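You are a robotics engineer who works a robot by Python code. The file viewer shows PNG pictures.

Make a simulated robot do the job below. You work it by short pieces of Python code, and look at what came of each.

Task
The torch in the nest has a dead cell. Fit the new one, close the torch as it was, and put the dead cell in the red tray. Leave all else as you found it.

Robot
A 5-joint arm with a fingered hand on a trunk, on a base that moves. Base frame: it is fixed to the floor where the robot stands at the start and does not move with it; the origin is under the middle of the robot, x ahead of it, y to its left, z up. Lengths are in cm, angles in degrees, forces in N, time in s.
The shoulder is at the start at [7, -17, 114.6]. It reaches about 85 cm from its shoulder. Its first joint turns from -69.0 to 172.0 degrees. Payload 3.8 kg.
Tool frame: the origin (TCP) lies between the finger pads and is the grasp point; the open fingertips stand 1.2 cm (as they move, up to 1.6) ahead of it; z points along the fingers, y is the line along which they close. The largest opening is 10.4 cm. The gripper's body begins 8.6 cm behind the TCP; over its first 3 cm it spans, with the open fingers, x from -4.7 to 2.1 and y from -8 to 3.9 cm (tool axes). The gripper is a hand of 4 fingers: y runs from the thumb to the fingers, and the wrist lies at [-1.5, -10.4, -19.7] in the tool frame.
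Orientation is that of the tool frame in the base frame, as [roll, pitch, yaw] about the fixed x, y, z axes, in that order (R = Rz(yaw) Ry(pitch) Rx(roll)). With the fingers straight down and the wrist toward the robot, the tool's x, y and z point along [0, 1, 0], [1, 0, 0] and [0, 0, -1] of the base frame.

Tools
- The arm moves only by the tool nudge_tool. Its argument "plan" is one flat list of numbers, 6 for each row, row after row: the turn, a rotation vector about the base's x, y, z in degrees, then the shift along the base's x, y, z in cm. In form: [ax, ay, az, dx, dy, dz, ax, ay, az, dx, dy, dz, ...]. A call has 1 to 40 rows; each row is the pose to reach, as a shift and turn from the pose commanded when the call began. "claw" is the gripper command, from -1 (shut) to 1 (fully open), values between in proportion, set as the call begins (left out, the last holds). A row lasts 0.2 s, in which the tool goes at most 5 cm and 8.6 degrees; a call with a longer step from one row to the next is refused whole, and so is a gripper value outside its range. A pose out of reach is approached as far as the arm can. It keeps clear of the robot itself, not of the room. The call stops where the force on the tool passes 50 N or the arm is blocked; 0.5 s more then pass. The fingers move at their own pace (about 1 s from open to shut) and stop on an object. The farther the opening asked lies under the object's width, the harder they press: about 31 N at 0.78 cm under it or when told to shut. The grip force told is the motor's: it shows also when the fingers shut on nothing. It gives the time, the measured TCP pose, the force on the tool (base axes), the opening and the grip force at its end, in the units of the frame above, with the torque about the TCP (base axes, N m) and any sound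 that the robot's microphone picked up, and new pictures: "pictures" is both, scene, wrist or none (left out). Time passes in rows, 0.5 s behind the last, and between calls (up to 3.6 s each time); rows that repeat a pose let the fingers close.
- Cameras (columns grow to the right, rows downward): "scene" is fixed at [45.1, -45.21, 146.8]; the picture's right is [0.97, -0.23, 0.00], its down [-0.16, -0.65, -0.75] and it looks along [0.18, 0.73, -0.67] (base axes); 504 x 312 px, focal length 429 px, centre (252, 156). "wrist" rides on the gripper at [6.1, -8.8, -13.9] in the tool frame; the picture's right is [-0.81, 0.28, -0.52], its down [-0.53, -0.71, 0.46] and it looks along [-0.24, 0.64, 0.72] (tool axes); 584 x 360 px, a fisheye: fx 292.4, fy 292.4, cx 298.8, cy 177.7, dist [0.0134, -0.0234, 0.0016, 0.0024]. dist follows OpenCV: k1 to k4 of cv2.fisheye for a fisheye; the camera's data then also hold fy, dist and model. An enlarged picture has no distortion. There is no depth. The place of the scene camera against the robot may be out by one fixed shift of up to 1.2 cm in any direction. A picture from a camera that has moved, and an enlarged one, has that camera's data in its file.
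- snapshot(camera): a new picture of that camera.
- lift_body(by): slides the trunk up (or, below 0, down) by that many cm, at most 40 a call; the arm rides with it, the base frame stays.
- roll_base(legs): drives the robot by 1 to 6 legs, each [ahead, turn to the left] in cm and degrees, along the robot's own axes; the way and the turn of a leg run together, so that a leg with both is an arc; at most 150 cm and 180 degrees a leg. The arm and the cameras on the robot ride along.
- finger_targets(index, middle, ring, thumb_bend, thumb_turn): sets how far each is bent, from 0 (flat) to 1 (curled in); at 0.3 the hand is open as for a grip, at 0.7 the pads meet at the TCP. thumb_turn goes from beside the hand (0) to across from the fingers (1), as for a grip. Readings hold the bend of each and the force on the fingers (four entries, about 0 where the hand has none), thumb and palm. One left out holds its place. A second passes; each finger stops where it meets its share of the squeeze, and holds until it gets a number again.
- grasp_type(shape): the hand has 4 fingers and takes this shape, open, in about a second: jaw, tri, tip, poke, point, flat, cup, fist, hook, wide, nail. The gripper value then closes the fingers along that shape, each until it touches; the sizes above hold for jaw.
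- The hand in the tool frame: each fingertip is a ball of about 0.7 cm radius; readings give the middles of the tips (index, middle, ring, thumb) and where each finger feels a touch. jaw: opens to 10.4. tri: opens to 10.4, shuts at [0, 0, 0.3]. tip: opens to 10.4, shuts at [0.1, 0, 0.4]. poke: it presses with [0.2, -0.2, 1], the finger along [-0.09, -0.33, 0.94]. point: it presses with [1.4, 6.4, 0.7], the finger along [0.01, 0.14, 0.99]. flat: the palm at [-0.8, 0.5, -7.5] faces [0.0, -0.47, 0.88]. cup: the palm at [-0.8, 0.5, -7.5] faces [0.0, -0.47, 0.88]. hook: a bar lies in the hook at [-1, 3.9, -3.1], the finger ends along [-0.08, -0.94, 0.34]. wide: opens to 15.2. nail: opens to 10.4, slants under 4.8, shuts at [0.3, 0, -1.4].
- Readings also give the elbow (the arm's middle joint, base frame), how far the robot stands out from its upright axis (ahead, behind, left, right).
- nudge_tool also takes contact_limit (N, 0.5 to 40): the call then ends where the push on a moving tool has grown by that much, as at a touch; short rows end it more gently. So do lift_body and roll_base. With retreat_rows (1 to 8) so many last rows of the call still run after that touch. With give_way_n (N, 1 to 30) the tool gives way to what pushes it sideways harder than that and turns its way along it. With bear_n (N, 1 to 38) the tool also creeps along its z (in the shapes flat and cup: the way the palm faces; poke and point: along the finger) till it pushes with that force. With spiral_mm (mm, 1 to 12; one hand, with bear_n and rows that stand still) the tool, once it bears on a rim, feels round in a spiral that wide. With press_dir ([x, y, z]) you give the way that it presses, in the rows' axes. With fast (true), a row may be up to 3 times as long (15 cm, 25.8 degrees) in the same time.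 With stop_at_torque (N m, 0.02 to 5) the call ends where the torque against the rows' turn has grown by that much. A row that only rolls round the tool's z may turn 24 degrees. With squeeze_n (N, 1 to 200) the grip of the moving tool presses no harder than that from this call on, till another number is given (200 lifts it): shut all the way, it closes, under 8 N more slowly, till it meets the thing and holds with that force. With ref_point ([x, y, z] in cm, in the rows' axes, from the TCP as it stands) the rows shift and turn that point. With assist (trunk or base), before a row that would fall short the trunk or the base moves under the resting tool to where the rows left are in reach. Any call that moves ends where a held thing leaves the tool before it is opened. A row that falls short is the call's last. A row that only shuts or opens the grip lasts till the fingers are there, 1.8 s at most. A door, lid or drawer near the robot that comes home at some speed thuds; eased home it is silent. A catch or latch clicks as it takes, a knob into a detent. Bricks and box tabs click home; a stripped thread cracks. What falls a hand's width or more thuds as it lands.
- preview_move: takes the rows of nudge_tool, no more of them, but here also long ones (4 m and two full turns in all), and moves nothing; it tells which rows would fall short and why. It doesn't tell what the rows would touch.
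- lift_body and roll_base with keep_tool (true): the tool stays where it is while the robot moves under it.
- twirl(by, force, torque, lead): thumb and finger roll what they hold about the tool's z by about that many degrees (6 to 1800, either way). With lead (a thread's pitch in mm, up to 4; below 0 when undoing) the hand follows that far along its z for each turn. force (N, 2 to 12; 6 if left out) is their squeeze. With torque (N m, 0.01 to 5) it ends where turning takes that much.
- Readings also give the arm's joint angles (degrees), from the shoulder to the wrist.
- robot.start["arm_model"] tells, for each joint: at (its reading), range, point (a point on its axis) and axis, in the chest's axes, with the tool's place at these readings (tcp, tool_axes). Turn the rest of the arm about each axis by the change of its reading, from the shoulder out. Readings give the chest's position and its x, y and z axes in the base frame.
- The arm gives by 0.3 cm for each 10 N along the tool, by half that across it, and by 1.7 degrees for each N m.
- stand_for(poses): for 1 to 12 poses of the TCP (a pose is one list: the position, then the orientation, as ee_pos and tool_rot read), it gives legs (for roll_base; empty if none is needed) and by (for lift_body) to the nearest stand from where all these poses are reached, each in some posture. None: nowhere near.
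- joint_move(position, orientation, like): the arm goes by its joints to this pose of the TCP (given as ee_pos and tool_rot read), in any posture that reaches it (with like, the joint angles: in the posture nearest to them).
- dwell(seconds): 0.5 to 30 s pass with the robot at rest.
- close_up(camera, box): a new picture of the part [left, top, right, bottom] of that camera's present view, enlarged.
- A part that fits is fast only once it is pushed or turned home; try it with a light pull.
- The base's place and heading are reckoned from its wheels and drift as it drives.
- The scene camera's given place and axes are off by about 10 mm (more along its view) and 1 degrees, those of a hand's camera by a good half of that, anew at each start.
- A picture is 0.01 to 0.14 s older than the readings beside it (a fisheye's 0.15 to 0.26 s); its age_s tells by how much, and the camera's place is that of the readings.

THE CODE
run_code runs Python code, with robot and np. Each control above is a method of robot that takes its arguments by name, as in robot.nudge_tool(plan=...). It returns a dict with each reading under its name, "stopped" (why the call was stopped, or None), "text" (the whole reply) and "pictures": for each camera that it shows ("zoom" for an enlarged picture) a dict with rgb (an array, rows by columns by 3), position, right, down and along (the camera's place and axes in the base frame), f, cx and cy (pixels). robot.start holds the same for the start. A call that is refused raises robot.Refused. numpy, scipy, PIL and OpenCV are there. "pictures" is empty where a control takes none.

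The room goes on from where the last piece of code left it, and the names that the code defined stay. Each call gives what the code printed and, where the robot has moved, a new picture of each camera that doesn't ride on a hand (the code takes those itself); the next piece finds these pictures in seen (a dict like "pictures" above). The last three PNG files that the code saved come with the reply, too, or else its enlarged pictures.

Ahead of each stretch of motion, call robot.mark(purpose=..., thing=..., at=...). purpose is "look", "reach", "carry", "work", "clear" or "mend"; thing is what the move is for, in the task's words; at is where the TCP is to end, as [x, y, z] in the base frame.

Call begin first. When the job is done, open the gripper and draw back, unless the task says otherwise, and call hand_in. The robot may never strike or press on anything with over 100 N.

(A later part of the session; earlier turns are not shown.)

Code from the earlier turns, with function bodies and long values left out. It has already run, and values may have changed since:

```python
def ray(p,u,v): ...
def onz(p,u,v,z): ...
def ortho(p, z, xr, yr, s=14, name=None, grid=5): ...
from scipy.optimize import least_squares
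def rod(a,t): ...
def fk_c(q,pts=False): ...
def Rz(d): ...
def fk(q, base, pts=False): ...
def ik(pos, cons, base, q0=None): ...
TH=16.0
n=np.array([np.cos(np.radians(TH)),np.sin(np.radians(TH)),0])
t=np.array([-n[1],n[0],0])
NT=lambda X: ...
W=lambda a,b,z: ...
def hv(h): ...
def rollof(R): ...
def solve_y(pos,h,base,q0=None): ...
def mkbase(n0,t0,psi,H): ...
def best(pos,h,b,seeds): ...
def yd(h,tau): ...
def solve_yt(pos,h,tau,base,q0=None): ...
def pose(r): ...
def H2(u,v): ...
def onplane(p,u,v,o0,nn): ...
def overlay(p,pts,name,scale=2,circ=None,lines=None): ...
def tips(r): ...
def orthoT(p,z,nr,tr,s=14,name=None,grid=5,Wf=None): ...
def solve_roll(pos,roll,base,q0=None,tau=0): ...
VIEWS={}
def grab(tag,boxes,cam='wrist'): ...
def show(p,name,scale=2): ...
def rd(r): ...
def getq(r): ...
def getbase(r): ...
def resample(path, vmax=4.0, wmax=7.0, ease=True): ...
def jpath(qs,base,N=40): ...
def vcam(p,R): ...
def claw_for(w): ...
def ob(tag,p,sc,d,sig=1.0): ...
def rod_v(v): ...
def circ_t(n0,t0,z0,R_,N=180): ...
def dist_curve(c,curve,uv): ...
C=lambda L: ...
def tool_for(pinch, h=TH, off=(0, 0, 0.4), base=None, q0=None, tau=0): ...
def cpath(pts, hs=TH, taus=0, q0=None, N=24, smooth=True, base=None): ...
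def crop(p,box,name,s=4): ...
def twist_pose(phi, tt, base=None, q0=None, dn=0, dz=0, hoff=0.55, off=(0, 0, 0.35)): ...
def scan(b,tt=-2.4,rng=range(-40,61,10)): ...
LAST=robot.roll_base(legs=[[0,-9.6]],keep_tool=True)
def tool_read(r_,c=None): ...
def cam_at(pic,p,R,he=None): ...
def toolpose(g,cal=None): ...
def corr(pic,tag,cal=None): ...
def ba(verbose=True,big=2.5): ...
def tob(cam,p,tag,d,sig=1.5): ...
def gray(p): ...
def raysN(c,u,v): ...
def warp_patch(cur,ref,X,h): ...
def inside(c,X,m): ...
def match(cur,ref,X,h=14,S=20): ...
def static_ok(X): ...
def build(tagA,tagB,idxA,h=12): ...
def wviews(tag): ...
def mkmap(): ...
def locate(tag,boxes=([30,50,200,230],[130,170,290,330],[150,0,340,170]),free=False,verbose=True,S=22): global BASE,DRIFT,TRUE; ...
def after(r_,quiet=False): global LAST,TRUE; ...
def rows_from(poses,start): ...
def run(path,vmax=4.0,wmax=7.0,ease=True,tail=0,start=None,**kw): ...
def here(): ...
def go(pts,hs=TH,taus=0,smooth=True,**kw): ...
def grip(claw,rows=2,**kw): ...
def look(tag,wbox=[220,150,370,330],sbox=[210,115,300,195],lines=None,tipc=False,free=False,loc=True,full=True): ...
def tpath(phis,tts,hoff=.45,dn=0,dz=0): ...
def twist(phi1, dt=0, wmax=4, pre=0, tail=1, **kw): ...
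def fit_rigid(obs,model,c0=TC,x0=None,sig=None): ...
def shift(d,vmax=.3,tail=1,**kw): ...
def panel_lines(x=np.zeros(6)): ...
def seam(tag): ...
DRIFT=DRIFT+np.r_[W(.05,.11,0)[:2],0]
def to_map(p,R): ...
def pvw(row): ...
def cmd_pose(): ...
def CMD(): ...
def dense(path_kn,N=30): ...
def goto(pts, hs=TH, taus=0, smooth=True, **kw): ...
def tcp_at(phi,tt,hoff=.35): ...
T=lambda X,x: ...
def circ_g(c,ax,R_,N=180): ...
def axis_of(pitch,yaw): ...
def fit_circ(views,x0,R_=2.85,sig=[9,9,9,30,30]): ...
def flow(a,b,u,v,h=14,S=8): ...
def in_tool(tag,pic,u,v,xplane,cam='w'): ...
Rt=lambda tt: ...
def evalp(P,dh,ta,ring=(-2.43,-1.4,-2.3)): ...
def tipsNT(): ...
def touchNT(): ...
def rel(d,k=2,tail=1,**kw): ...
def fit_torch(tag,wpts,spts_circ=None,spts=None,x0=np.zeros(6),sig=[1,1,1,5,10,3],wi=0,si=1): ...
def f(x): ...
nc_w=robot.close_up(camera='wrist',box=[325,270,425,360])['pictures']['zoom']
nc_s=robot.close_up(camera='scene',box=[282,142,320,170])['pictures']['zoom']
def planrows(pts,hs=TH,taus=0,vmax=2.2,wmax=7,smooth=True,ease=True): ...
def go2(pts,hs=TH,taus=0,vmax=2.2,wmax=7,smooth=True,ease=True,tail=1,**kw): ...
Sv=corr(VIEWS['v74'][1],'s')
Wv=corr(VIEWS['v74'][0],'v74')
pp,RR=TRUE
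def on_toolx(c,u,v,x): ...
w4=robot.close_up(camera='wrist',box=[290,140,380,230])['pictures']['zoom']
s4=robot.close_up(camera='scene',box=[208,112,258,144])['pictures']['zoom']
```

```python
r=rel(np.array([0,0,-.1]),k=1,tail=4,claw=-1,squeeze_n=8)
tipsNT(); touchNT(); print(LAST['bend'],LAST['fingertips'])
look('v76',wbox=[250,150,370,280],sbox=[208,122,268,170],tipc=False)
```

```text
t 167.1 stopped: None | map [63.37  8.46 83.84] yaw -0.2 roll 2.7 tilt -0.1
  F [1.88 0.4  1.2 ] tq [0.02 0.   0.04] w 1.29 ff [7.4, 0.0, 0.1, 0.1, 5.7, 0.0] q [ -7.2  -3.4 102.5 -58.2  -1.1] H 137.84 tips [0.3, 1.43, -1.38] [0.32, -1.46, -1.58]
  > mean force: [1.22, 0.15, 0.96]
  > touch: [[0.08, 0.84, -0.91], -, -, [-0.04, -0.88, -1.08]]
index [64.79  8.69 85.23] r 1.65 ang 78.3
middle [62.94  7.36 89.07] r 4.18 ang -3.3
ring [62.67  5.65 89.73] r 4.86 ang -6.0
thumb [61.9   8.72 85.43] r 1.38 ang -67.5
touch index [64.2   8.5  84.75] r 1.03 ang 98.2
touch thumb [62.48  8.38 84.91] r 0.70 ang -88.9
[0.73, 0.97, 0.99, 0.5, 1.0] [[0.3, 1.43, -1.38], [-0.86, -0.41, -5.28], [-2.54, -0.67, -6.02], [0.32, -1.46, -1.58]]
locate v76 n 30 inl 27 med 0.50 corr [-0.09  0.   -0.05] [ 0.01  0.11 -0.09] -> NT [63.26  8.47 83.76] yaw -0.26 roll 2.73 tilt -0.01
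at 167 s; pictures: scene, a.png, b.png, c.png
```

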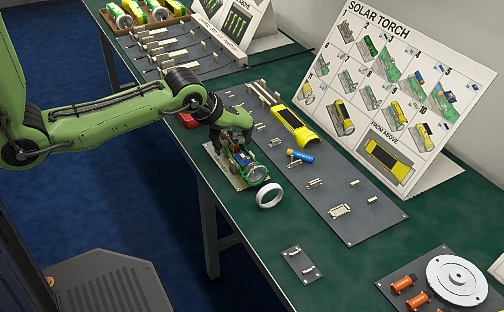

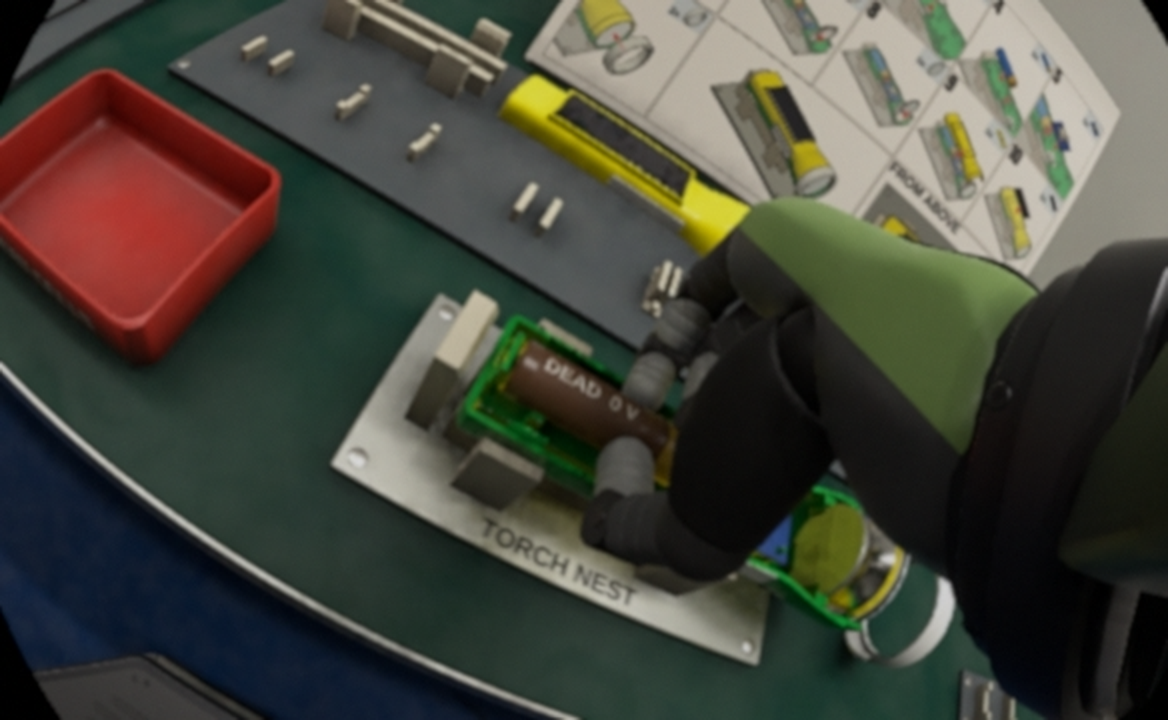

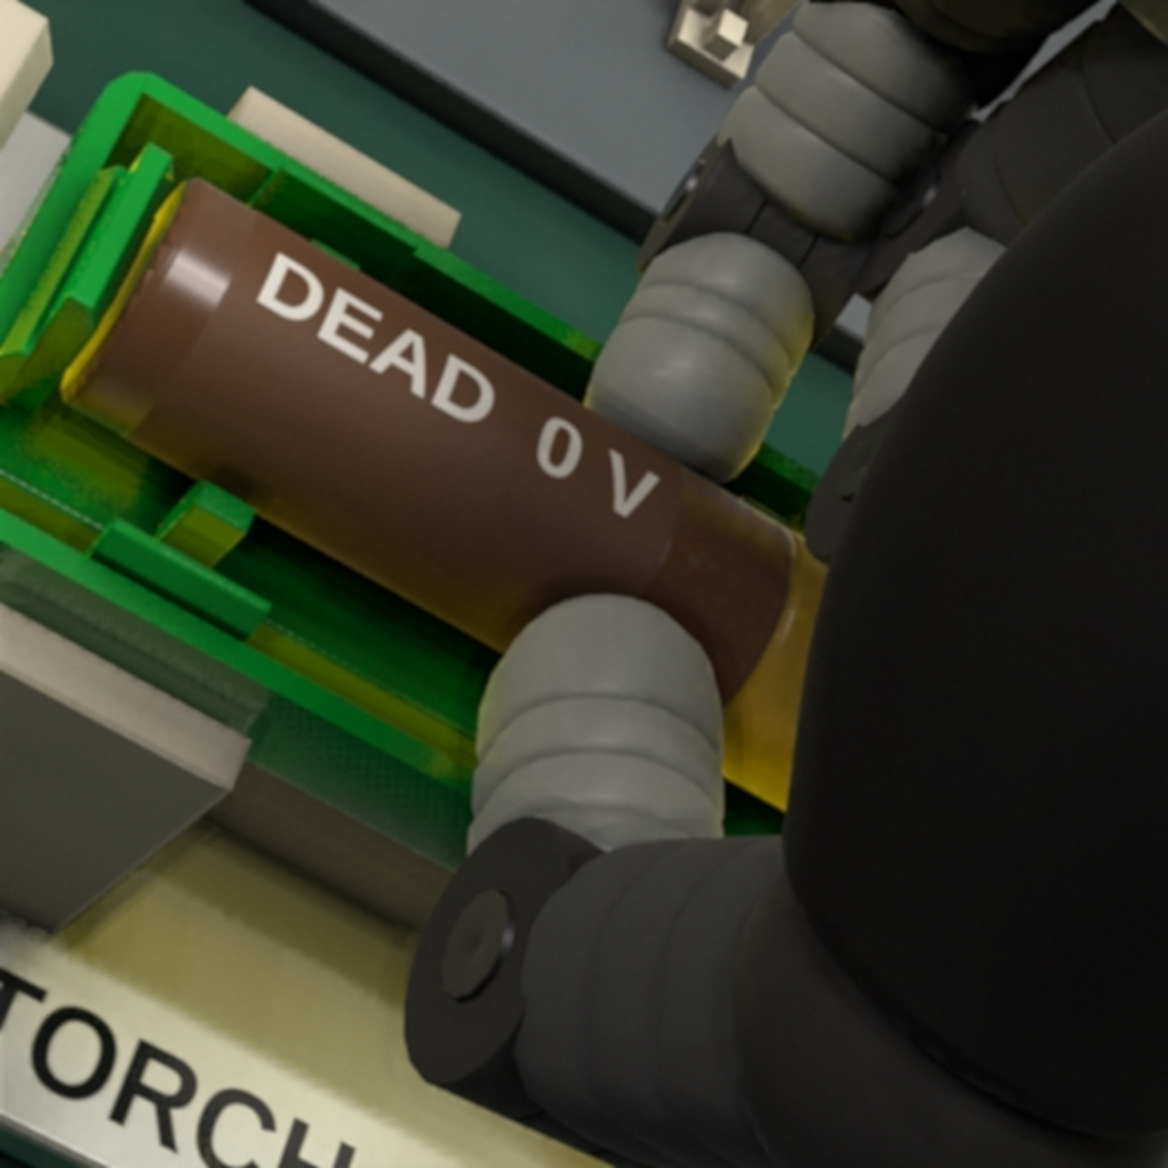

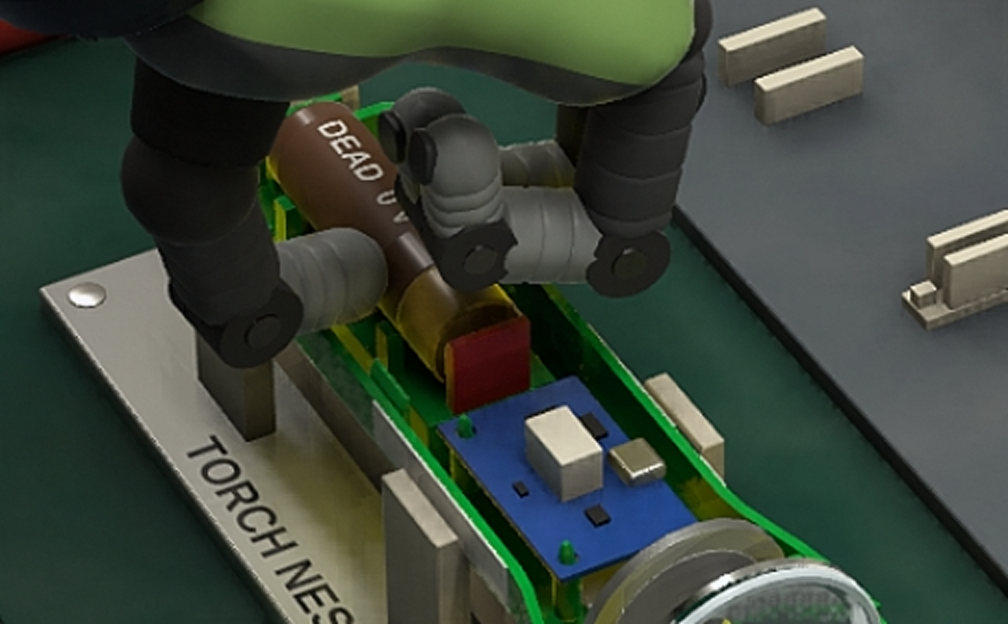

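```python
robot.mark(purpose='work',thing='dead cell',at=[float(x) for x in W(63.2,8.45,84.5)])
r=rel(np.array([0,0,.65]),k=3,tail=2)
tipsNT(); touchNT(); print(LAST['bend'],LAST['fingertips'])
look('v77',wbox=[250,150,370,280],sbox=[208,122,268,190],tipc=False)
```

```text
t 168.2 stopped: None | map [63.29  8.53 84.24] yaw -0.2 roll 2.8 tilt -0.0
  F [0.58 0.56 0.1 ] tq [0.04 0.01 0.01] w 1.2 ff [7.2, 0.0, 0.0, 0.0, 6.7, 0.1] q [ -7.2  -3.5 103.4 -59.2  -1.1] H 137.83 tips [0.23, 1.26, -1.29] [0.3, -1.49, -1.54]
  > mean force: [0.18, -0.04, -0.96]
  > touch: [[0.1, 0.72, -1.01], -, -, [-0.02, -0.9, -1.01]]
index [64.55  8.69 85.54] r 1.51 ang 65.0
middle [63.07  7.38 90.01] r 5.11 ang -1.2
ring [62.95  5.73 90.61] r 5.71 ang -2.3
thumb [61.8   8.76 85.79] r 1.64 ang -57.3
touch index [64.01  8.58 85.25] r 0.90 ang 67.0
touch thumb [62.39  8.46 85.24] r 0.86 ang -66.5
[0.73, 1.0, 1.0, 0.5, 1.0] [[0.23, 1.26, -1.29], [-0.87, -0.21, -5.82], [-2.49, -0.33, -6.5], [0.3, -1.49, -1.54]]
locate v77 n 30 inl 27 med 0.48 corr [-0.    0.05 -0.  ] [ 0.02  0.1  -0.04] -> NT [63.26  8.56 84.26] yaw -0.20 roll 2.82 tilt 0.08
at 168 s; pictures: scene, a.png, b.png, c.png
```

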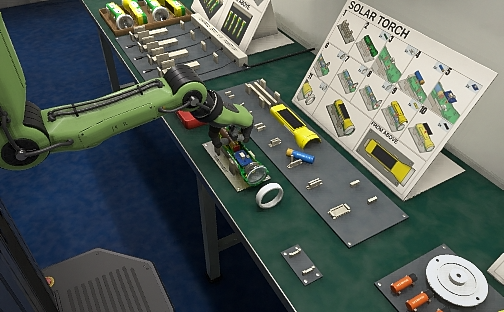

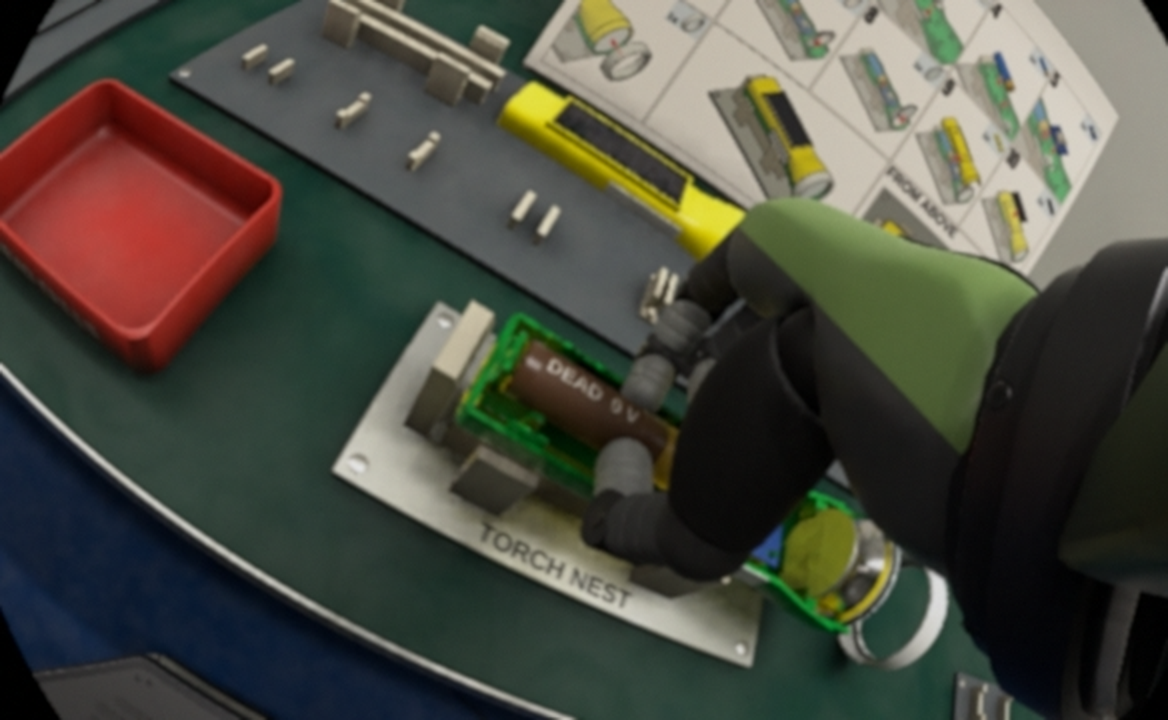

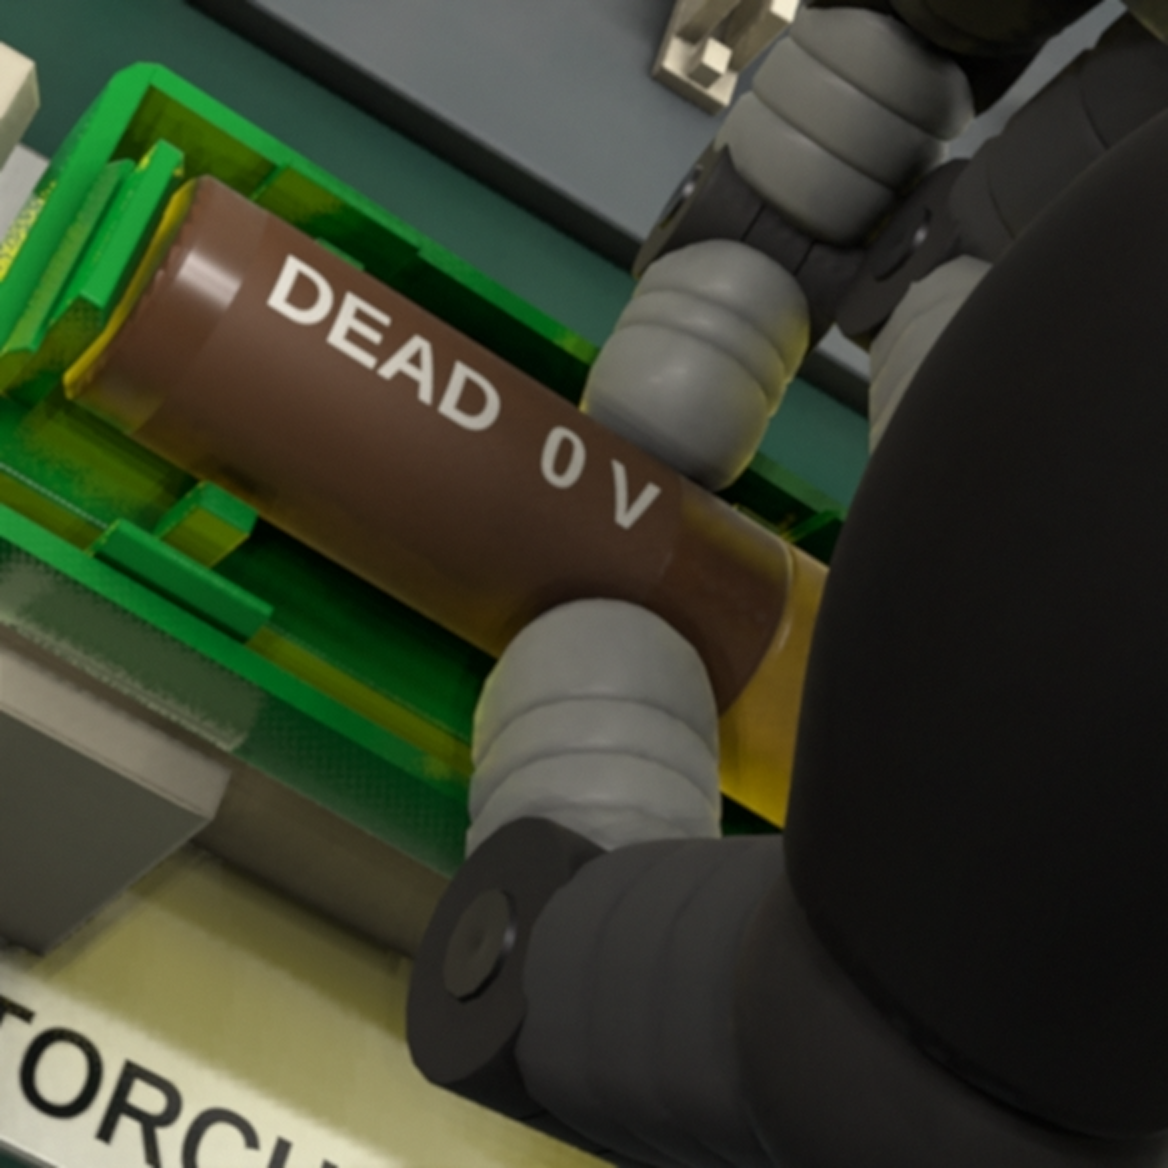

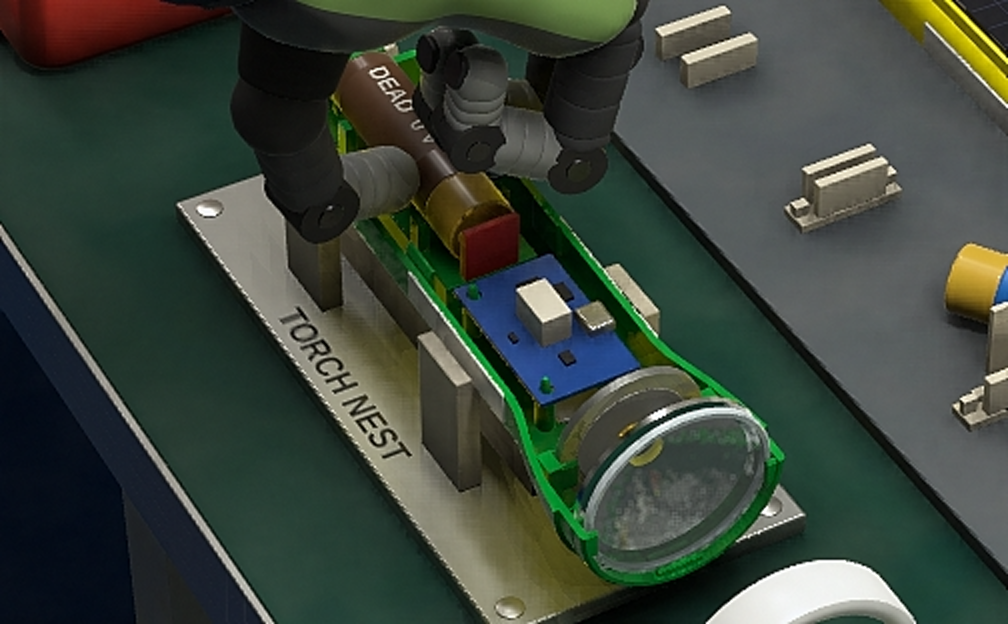

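```python
def cyl_fit(obs,x0,fix=None):
    # obs: list of (cam,u,v,kind) kind: 'side' silhouette, or float s = circle at fraction (0=gold end,1=other end), 'band'
    def unpack(x):
        c=W(x[0],x[1],x[2]); a=np.radians(x[3]); el=np.radians(x[4]); d=(np.cos(a)*n+np.sin(a)*t)*np.cos(el)+np.array([0,0,np.sin(el)])
        return c,d,x[5],x[6],x[7]
    def f(x):
        c,d,R_,L_,B_=unpack(x); out=[]
        for cam,u,v,k in obs:
            o,rd=ray(cam,*H2(u,v))
            if k=='side':
                m=np.cross(rd,d); m/=np.linalg.norm(m); out.append(abs((c-o)@m)-R_)
            else:
                s_={'gold':L_/2,'end':-L_/2,'band':L_/2-B_}[k]; cc=c+d*s_
                e1=np.cross(d,[0,0,1.]); e1/=np.linalg.norm(e1); e2=np.cross(d,e1); aa=np.linspace(0,2*np.pi,720)
                P_=cc+R_*(np.cos(aa)[:,None]*e1+np.sin(aa)[:,None]*e2)-o
                out.append(np.linalg.norm(P_-np.outer(P_@rd,rd),axis=1).min())
        out=list(np.array(out)/.02)
        for i,(v_,s_) in (fix or {}).items(): out.append((x[i]-v_)/s_)
        return np.array(out)
    s=least_squares(f,x0,loss='soft_l1',diff_step=1e-4,x_scale=[1,1,1,10,10,1,1,1]); c,d,R_,L_,B_=unpack(s.x)
    print('cyl',s.x.round(2),'rms',(np.sqrt(np.mean(s.fun**2))*.02).round(3),'gold',NT(c+d*L_/2),'end',NT(c-d*L_/2)); return s.x,c,d
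NW=corr(nc_w,'v72'); NS=corr(nc_s,'s')
ob=[(NW,200,387,'side'),(NW,400,327,'side'),(NW,620,267,'side'),(NW,290,596,'side'),(NW,450,543,'side'),(NW,690,461,'side'),
(NW,135,470,'gold'),(NW,160,565,'gold'),(NW,260,500,'gold'),(NW,255,585,'gold'),(NW,220,425,'gold'),(NW,372,500,'band'),(NW,340,410,'band'),(NW,755,375,'end'),(NW,720,295,'end'),
(NS,280,160,'side'),(NS,520,236,'side'),(NS,760,312,'side'),(NS,220,326,'side'),(NS,400,384,'side'),(NS,690,479,'side'),(NS,172,270,'gold'),(NS,195,185,'gold'),(NS,310,225,'band'),(NS,294,275,'band'),(NS,811,365,'end'),(NS,795,440,'end'),(NS,752,420,'end')]
NCx,NCc,NCd=cyl_fit(ob,np.array([76.3,.2,81.55,125,0.01,.9,6.4,1.3]))
DW=corr(VIEWS['v77'][0],'v77'); DS=corr(VIEWS['v77'][1],'s')
ob=[(DW,250,203,'side'),(DW,450,329,'side'),(DW,750,520,'side'),(DW,130,436,'side'),(DW,400,600,'side'),(DW,770,816,'side'),(DW,110,305,'end'),(DW,170,205,'end'),(DW,66,385,'end'),(DW,789,590,'band'),(DW,765,665,'band'),
(DS,350,138,'side'),(DS,430,230,'side'),(DS,500,193,'side'),(DS,455,176,'band'),(DS,430,198,'band'),(DS,485,204,'gold'),(DS,460,225,'gold')]
DCx,DCc,DCd=cyl_fit(ob,np.array([63.2,9.5,85.3,-90,-2,.9,6.4,1.3]),fix={5:(NCx[5],.01),6:(NCx[6],.02),7:(NCx[7],.02)})
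pp,RR=TRUE
print('gold end in tool',(RR.T@(DCc+DCd*DCx[6]/2-pp)).round(2),'dir',(RR.T@DCd).round(3))
```

```text
cyl [ 76.51   0.28  81.5  123.47  -0.18   0.91   6.3    1.27] rms 0.022 gold [74.77  2.91 81.49] end [78.25 -2.35 81.51]
cyl [ 63.08   9.62  85.45 -87.97  -5.59   0.91   6.3    1.26] rms 0.058 gold [63.19  6.48 85.15] end [62.97 12.75 85.76]
gold end in tool [-2.03 -0.07 -0.99] dir [-1.    0.04  0.05]
at 168 s; pictures: none, as the robot has not moved
```

```python
robot.mark(purpose='mend',thing='dead cell',at=[float(x) for x in W(63.3,8.4,83.8)])
r=rel(W(.08,.25,-.42)-W(0,0,0),k=2,tail=0)
def rels(ds,**kw):
    pl=[]
    for d in ds: pl+=[0,0,0]+[float(x) for x in Rz(-DRIFT[2])@(W(*d)-W(0,0,0))]
    return after(robot.nudge_tool(plan=pl,**kw))
r=rels([(0,0,0),(0,0,.05),(0,-.25,.1),(0,-.47,.1),(0,-.47,0)],claw=claw_for(2.2))
tipsNT(); touchNT()
look('v78',wbox=[250,150,370,280],sbox=[208,122,268,190],tipc=False)
```

```text
t 169.7 stopped: None | map [63.31  8.82 83.84] yaw -0.0 roll 3.1 tilt -0.1
  F [ 0.22  0.04 -0.5 ] tq [-0.    0.03  0.  ] w 1.2 ff [6.8, 0.1, 0.1, 0.1, 6.6, 0.0] q [ -7.1  -3.9 102.5 -58.4  -1.4] H 137.83 tips [0.23, 1.26, -1.29] [0.3, -1.49, -1.54]
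  > touch: [[-0.05, 0.81, -0.97], -, -, [0.01, -0.88, -1.01]]
t 171.4 stopped: None | map [63.33  8.4  83.99] yaw -0.2 roll 2.7 tilt -0.0
  F [-0.07  0.85 -0.6 ] tq [-0.01 -0.03  0.  ] w 2.16 ff [0.0, 0.0, 0.1, 0.0, 0.1, 0.0] q [ -7.1  -3.4 102.8 -58.7  -1.1] H 137.83 tips [0.37, 1.92, -1.35] [0.31, -1.89, -1.46]
index [65.25  8.7  85.36] r 2.12 ang 77.5
middle [63.01  7.23 88.79] r 3.90 ang -2.5
ring [62.65  5.68 89.33] r 4.46 ang -6.9
thumb [61.44  8.65 85.47] r 1.83 ang -72.0
locate v78 n 30 inl 25 med 0.45 corr [-0.    0.04  0.04] [ 0.02  0.08 -0.06] -> NT [63.32  8.45 84.02] yaw -0.27 roll 2.74 tilt -0.00
at 173 s; pictures: scene, a.png, b.png, c.png
```

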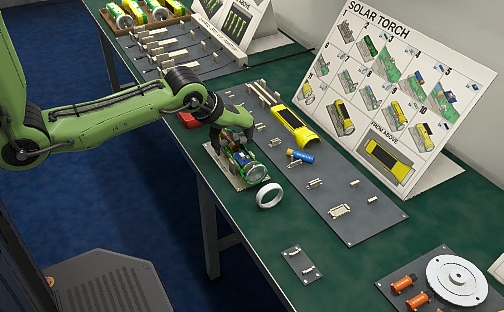

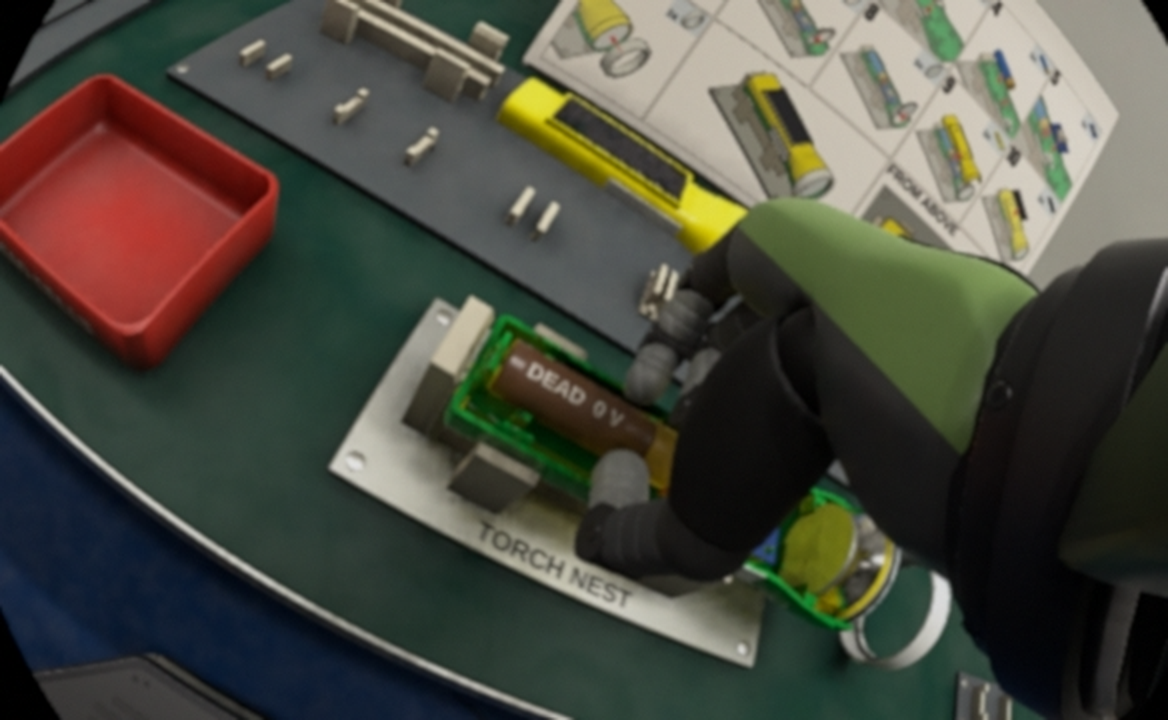

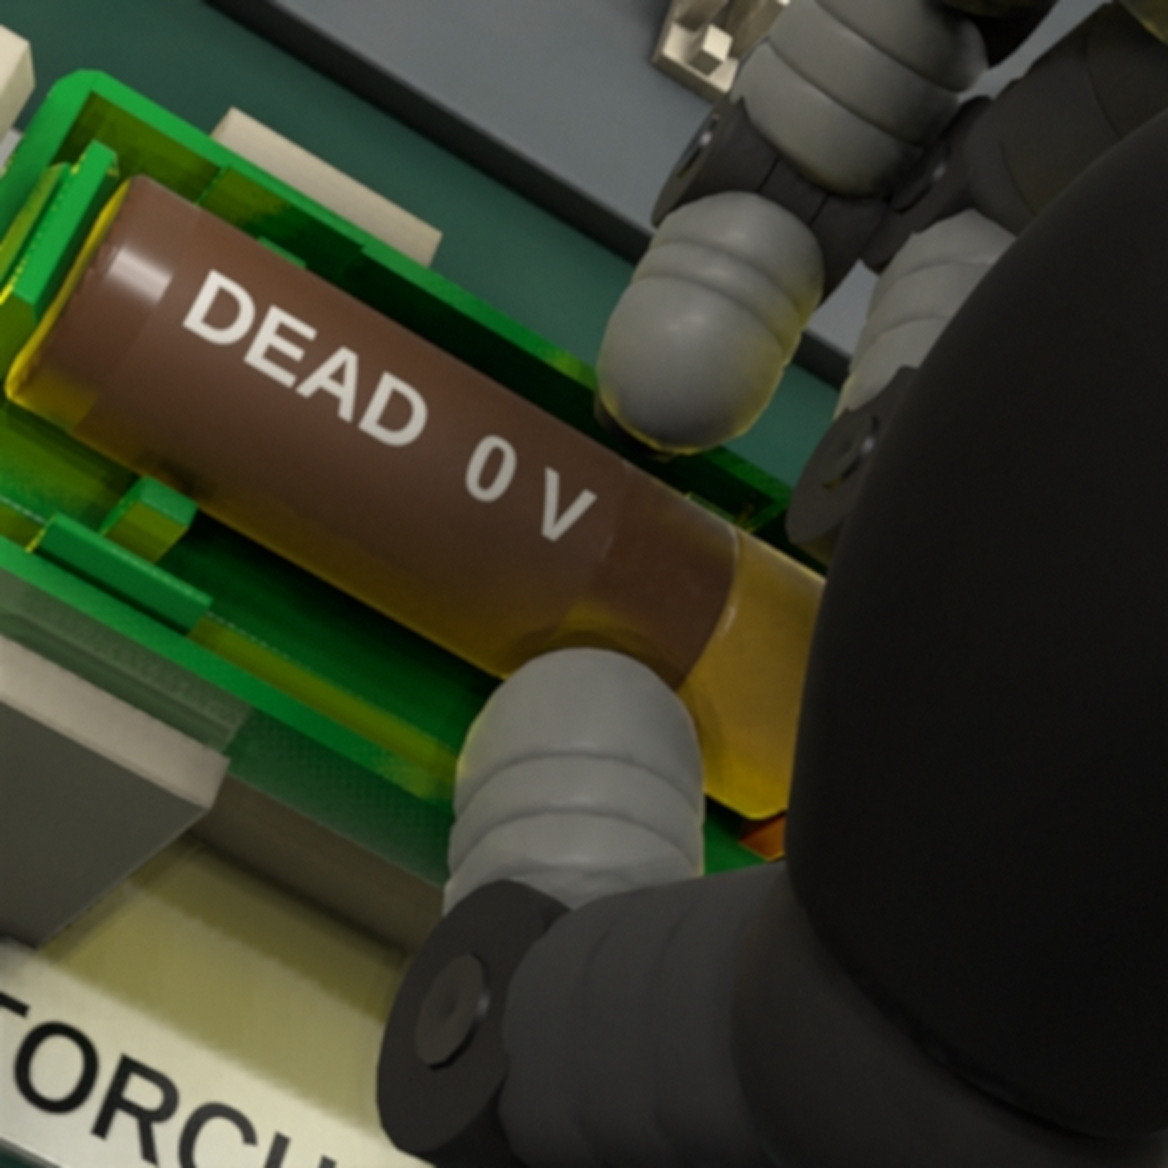

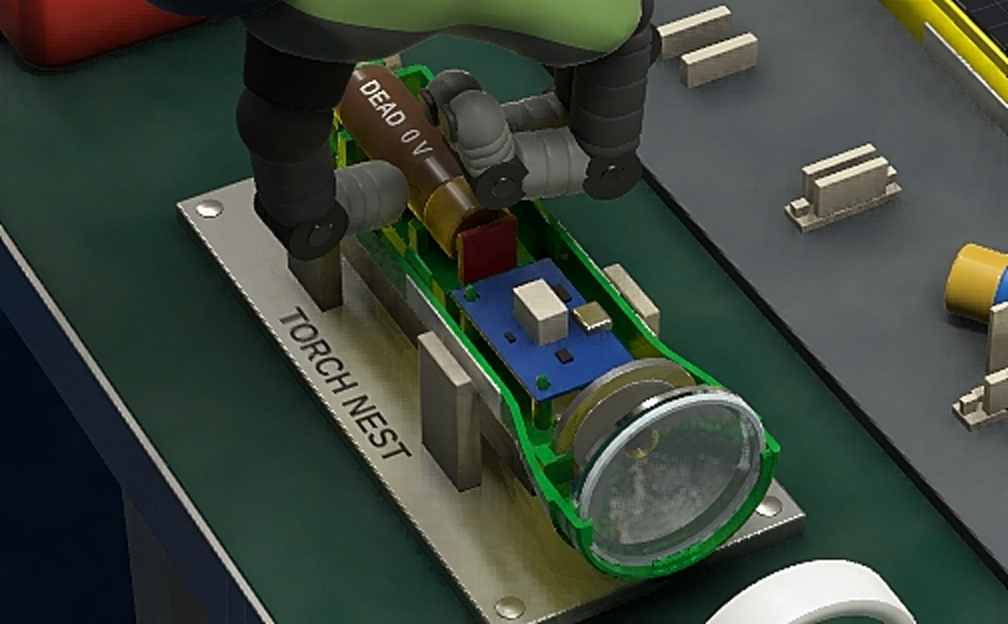

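```python
DW=corr(VIEWS['v78'][0],'v78')
print('inRF',NT(onz(DW,*H2(95,92),84.6)),'clipRN',NT(onz(DW,*H2(162,502),84.84)),'clipFF',NT(onz(DW,*H2(715,507),84.84)),'tabF',NT(onz(DW,*H2(786,503),84.84)))
ob=[(DW,200,208,'side'),(DW,450,357,'side'),(DW,800,563,'side'),(DW,60,424,'side'),(DW,400,615,'side'),(DW,730,802,'side'),(DW,60,300,'end'),(DW,115,205,'end'),(DW,9,385,'end'),(DW,737,570,'band'),(DW,705,660,'band'),(DW,790,808,'gold')]
DCx,DCc,DCd=cyl_fit(ob,np.array([63.2,9.9,84.9,-90,0.01,.9,6.4,1.3]),fix={2:(84.88,.01),4:(0,.1)})
```

```text
inRF [65.07 13.51 84.6 ] clipRN [62.06 11.79 84.84] clipFF [64.46  7.81 84.84] tabF [64.86  7.22 84.84]
cyl [ 63.24   9.87  84.88 -90.19   0.     0.9    6.45   1.27] rms 0.01 gold [63.23  6.64 84.88] end [63.25 13.09 84.88]
at 173 s; pictures: none, as the robot has not moved
```

```python
robot.mark(purpose='reach',thing='dead cell',at=[float(x) for x in W(63.27,8.45,83.78)])
r=rels([(-.04,0,-.15),(-.04,0,-.27)],contact_limit=3)
r=rels([(0,0,-.03)]*5,claw=-1,squeeze_n=12)
TAX=np.array([63.24,84.88]); tipsNT(); touchNT()
robot.mark(purpose='work',thing='dead cell',at=[float(x) for x in W(63.27,8.45,84.6)])
r=rel(np.array([0,0,.8]),k=3,tail=2)
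tipsNT(); touchNT(); print(LAST['bend'],LAST['fingertips'])
look('v79',wbox=[250,150,370,280],sbox=[208,122,268,190],tipc=False)
```

```text
t 174.2 stopped: stopped in row 2: the force on the tool changed by as much as was asked; the commanded pose now lies on the row's line, as far along as the tool got | map [63.32  8.38 83.84] yaw -0.2 roll 2.6 tilt -0.2
  F [ 0.36 -0.21  0.6 ] tq [ 0.01 -0.01  0.01] w 2.2 ff [0.8, 0.0, 0.0, 0.1, 0.0, 0.0] q [ -7.2  -3.3 102.5 -58.1  -1. ] H 137.83 tips [0.24, 1.79, -1.35] [0.31, -1.89, -1.46]
  > touch: [[0.24, 1.96, -0.65], -, -, -]
  > stopped in row 2: the force on the tool changed by as much as was asked; the commanded pose now lies on the row's line, as far along as the tool got
t 176.8 stopped: None | map [63.26  8.4  83.82] yaw -0.2 roll 2.6 tilt -0.2
  F [2.53 1.56 2.6 ] tq [-0.02  0.01  0.02] w 1.3 ff [7.0, 0.0, 0.0, 0.0, 5.7, 0.0] q [ -7.3  -3.3 102.5 -58.1  -1. ] H 137.84 tips [0.27, 1.42, -1.35] [0.34, -1.51, -1.51]
  > mean force: [0.4, 0.37, 0.53]
  > touch: [[0.01, 0.86, -0.89], -, -, [0.11, -0.86, -1.01]]
index [64.68  8.6  85.19] r 1.47 ang 77.9
middle [63.    7.36 89.47] r 4.60 ang -3.0
ring [62.74  5.63 90.21] r 5.35 ang -5.3
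thumb [61.75  8.67 85.34] r 1.56 ang -72.8
touch index [64.12  8.36 84.71] r 0.89 ang 100.7
touch thumb [62.4   8.46 84.83] r 0.84 ang -93.2
t 178.3 stopped: None | map [63.18  8.29 84.61] yaw -0.2 roll 2.6 tilt -0.2
  F [-0.28 -0.96 -0.2 ] tq [-0.   -0.01  0.05] w 1.2 ff [8.7, 0.1, 0.0, 0.0, 8.6, 0.0] q [ -7.3  -3.3 104.1 -59.7  -1. ] H 137.83 tips [0.28, 1.34, -1.36] [0.34, -1.51, -1.51]
  > mean force: [0.14, 0.14, -0.84]
  > touch: [[-0.05, 0.84, -0.87], -, -, [0.22, -1.03, -0.95]]
index [64.51  8.5  85.98] r 1.69 ang 49.1
middle [62.93  7.22 90.34] r 5.46 ang -3.3
ring [62.84  5.46 91.16] r 6.29 ang -3.7
thumb [61.66  8.56 86.13] r 2.01 ang -51.6
touch index [64.01  8.19 85.48] r 0.98 ang 52.3
touch thumb [62.14  8.47 85.57] r 1.29 ang -58.0
[0.74, 1.0, 1.0, 0.5, 1.0] [[0.28, 1.34, -1.36], [-0.8, -0.23, -5.77], [-2.52, -0.31, -6.67], [0.34, -1.51, -1.51]]
locate v79 n 32 inl 28 med 0.49 corr [ 0.05  0.04 -0.  ] [ 0.03  0.06 -0.03] -> NT [63.26  8.36 84.58] yaw -0.28 roll 2.73 tilt -0.13
at 179 s; pictures: scene, a.png, b.png, c.png
```

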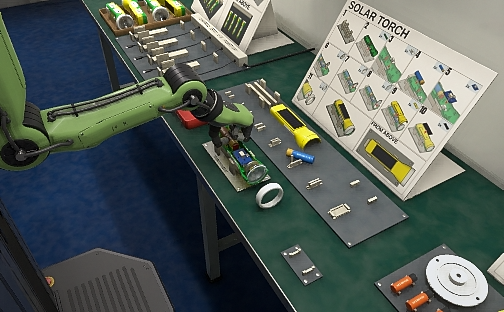

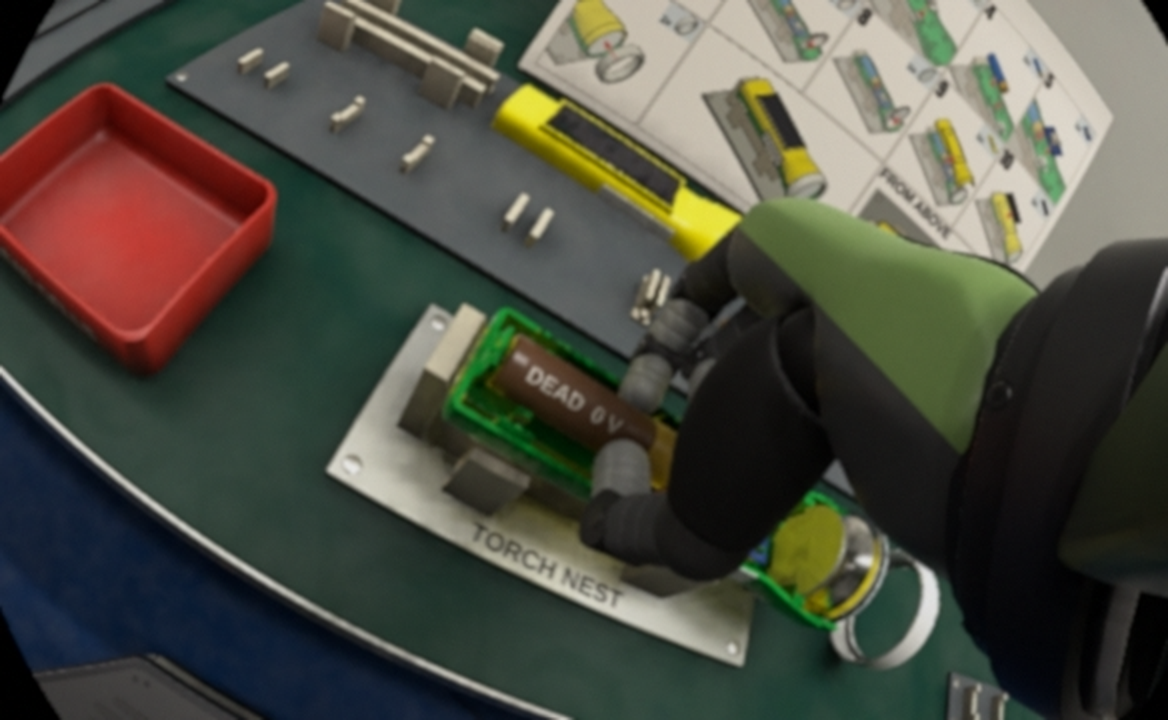

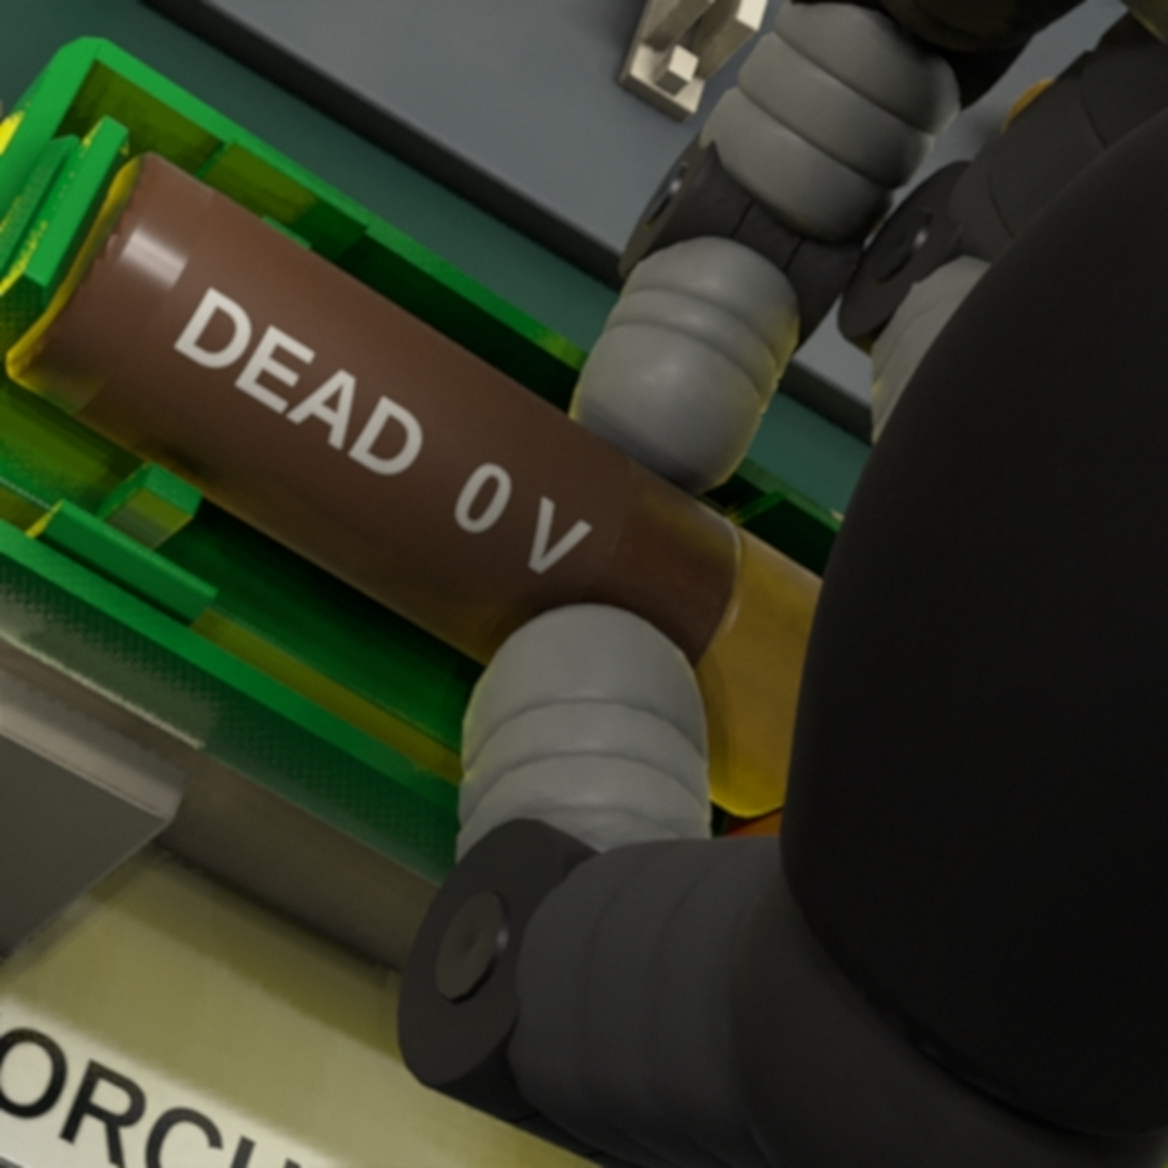

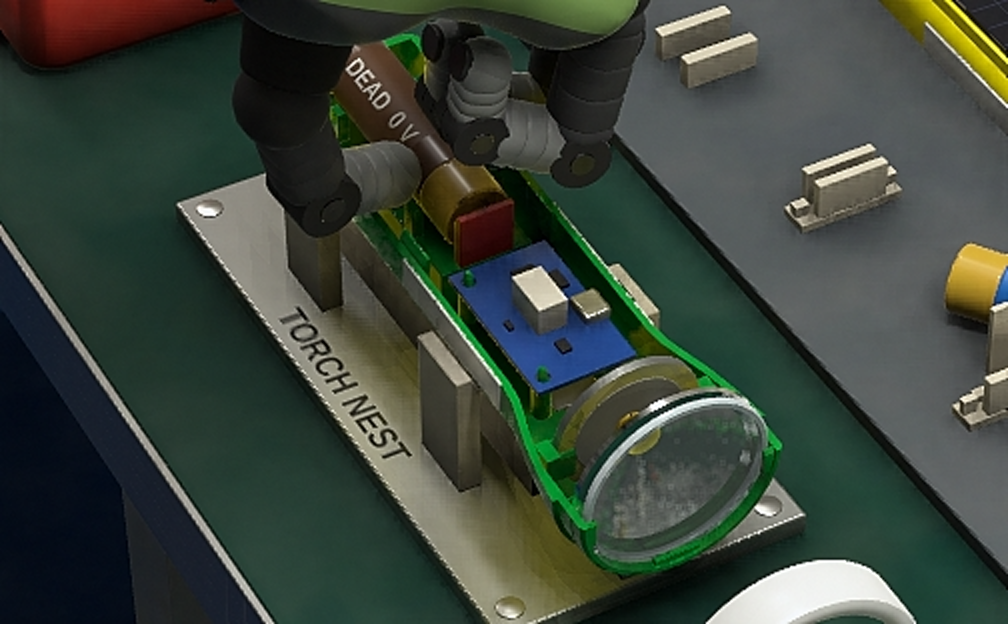

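```python
r=after(robot.finger_targets(ring=0.83))
tipsNT(); touchNT(); print(LAST['bend'],LAST['fingertips'])
look('v80',wbox=[250,150,370,280],sbox=[208,122,268,190],tipc=False)
```

```text
t 179.5 stopped: None | map [63.2   8.28 84.62] yaw -0.2 roll 2.6 tilt -0.2
  F [ 0.41 -0.01 -0.7 ] tq [ 0.05  0.01 -0.01] w 1.3 ff [10.5, 0.0, 0.0, 0.0, 10.7, 0.0] q [ -7.3  -3.3 104.1 -59.6  -1. ] H 137.83 tips [0.39, 1.34, -1.31] [0.34, -1.51, -1.51]
  > mean force: [0.13, -0.07, -0.77]
  > touch: [[-0.04, 0.76, -0.89], -, -, [0.06, -1.0, -0.87]]
index [64.54  8.61 85.95] r 1.68 ang 50.4
middle [63.06  7.23 90.51] r 5.63 ang -1.8
ring [62.67  5.45 90.32] r 5.47 ang -6.0
thumb [61.68  8.56 86.14] r 2.00 ang -51.1
touch index [63.96  8.2  85.51] r 0.95 ang 48.7
touch thumb [62.2   8.31 85.49] r 1.21 ang -59.9
[0.74, 1.0, 0.97, 0.5, 1.0] [[0.39, 1.34, -1.31], [-0.78, -0.11, -5.93], [-2.57, -0.5, -5.83], [0.34, -1.51, -1.51]]
locate v80 n 32 inl 28 med 0.49 corr [ 0.04  0.03 -0.02] [ 0.03  0.08 -0.04] -> NT [63.27  8.36 84.58] yaw -0.30 roll 2.73 tilt -0.15
at 180 s; pictures: scene, a.png, b.png, c.png
```

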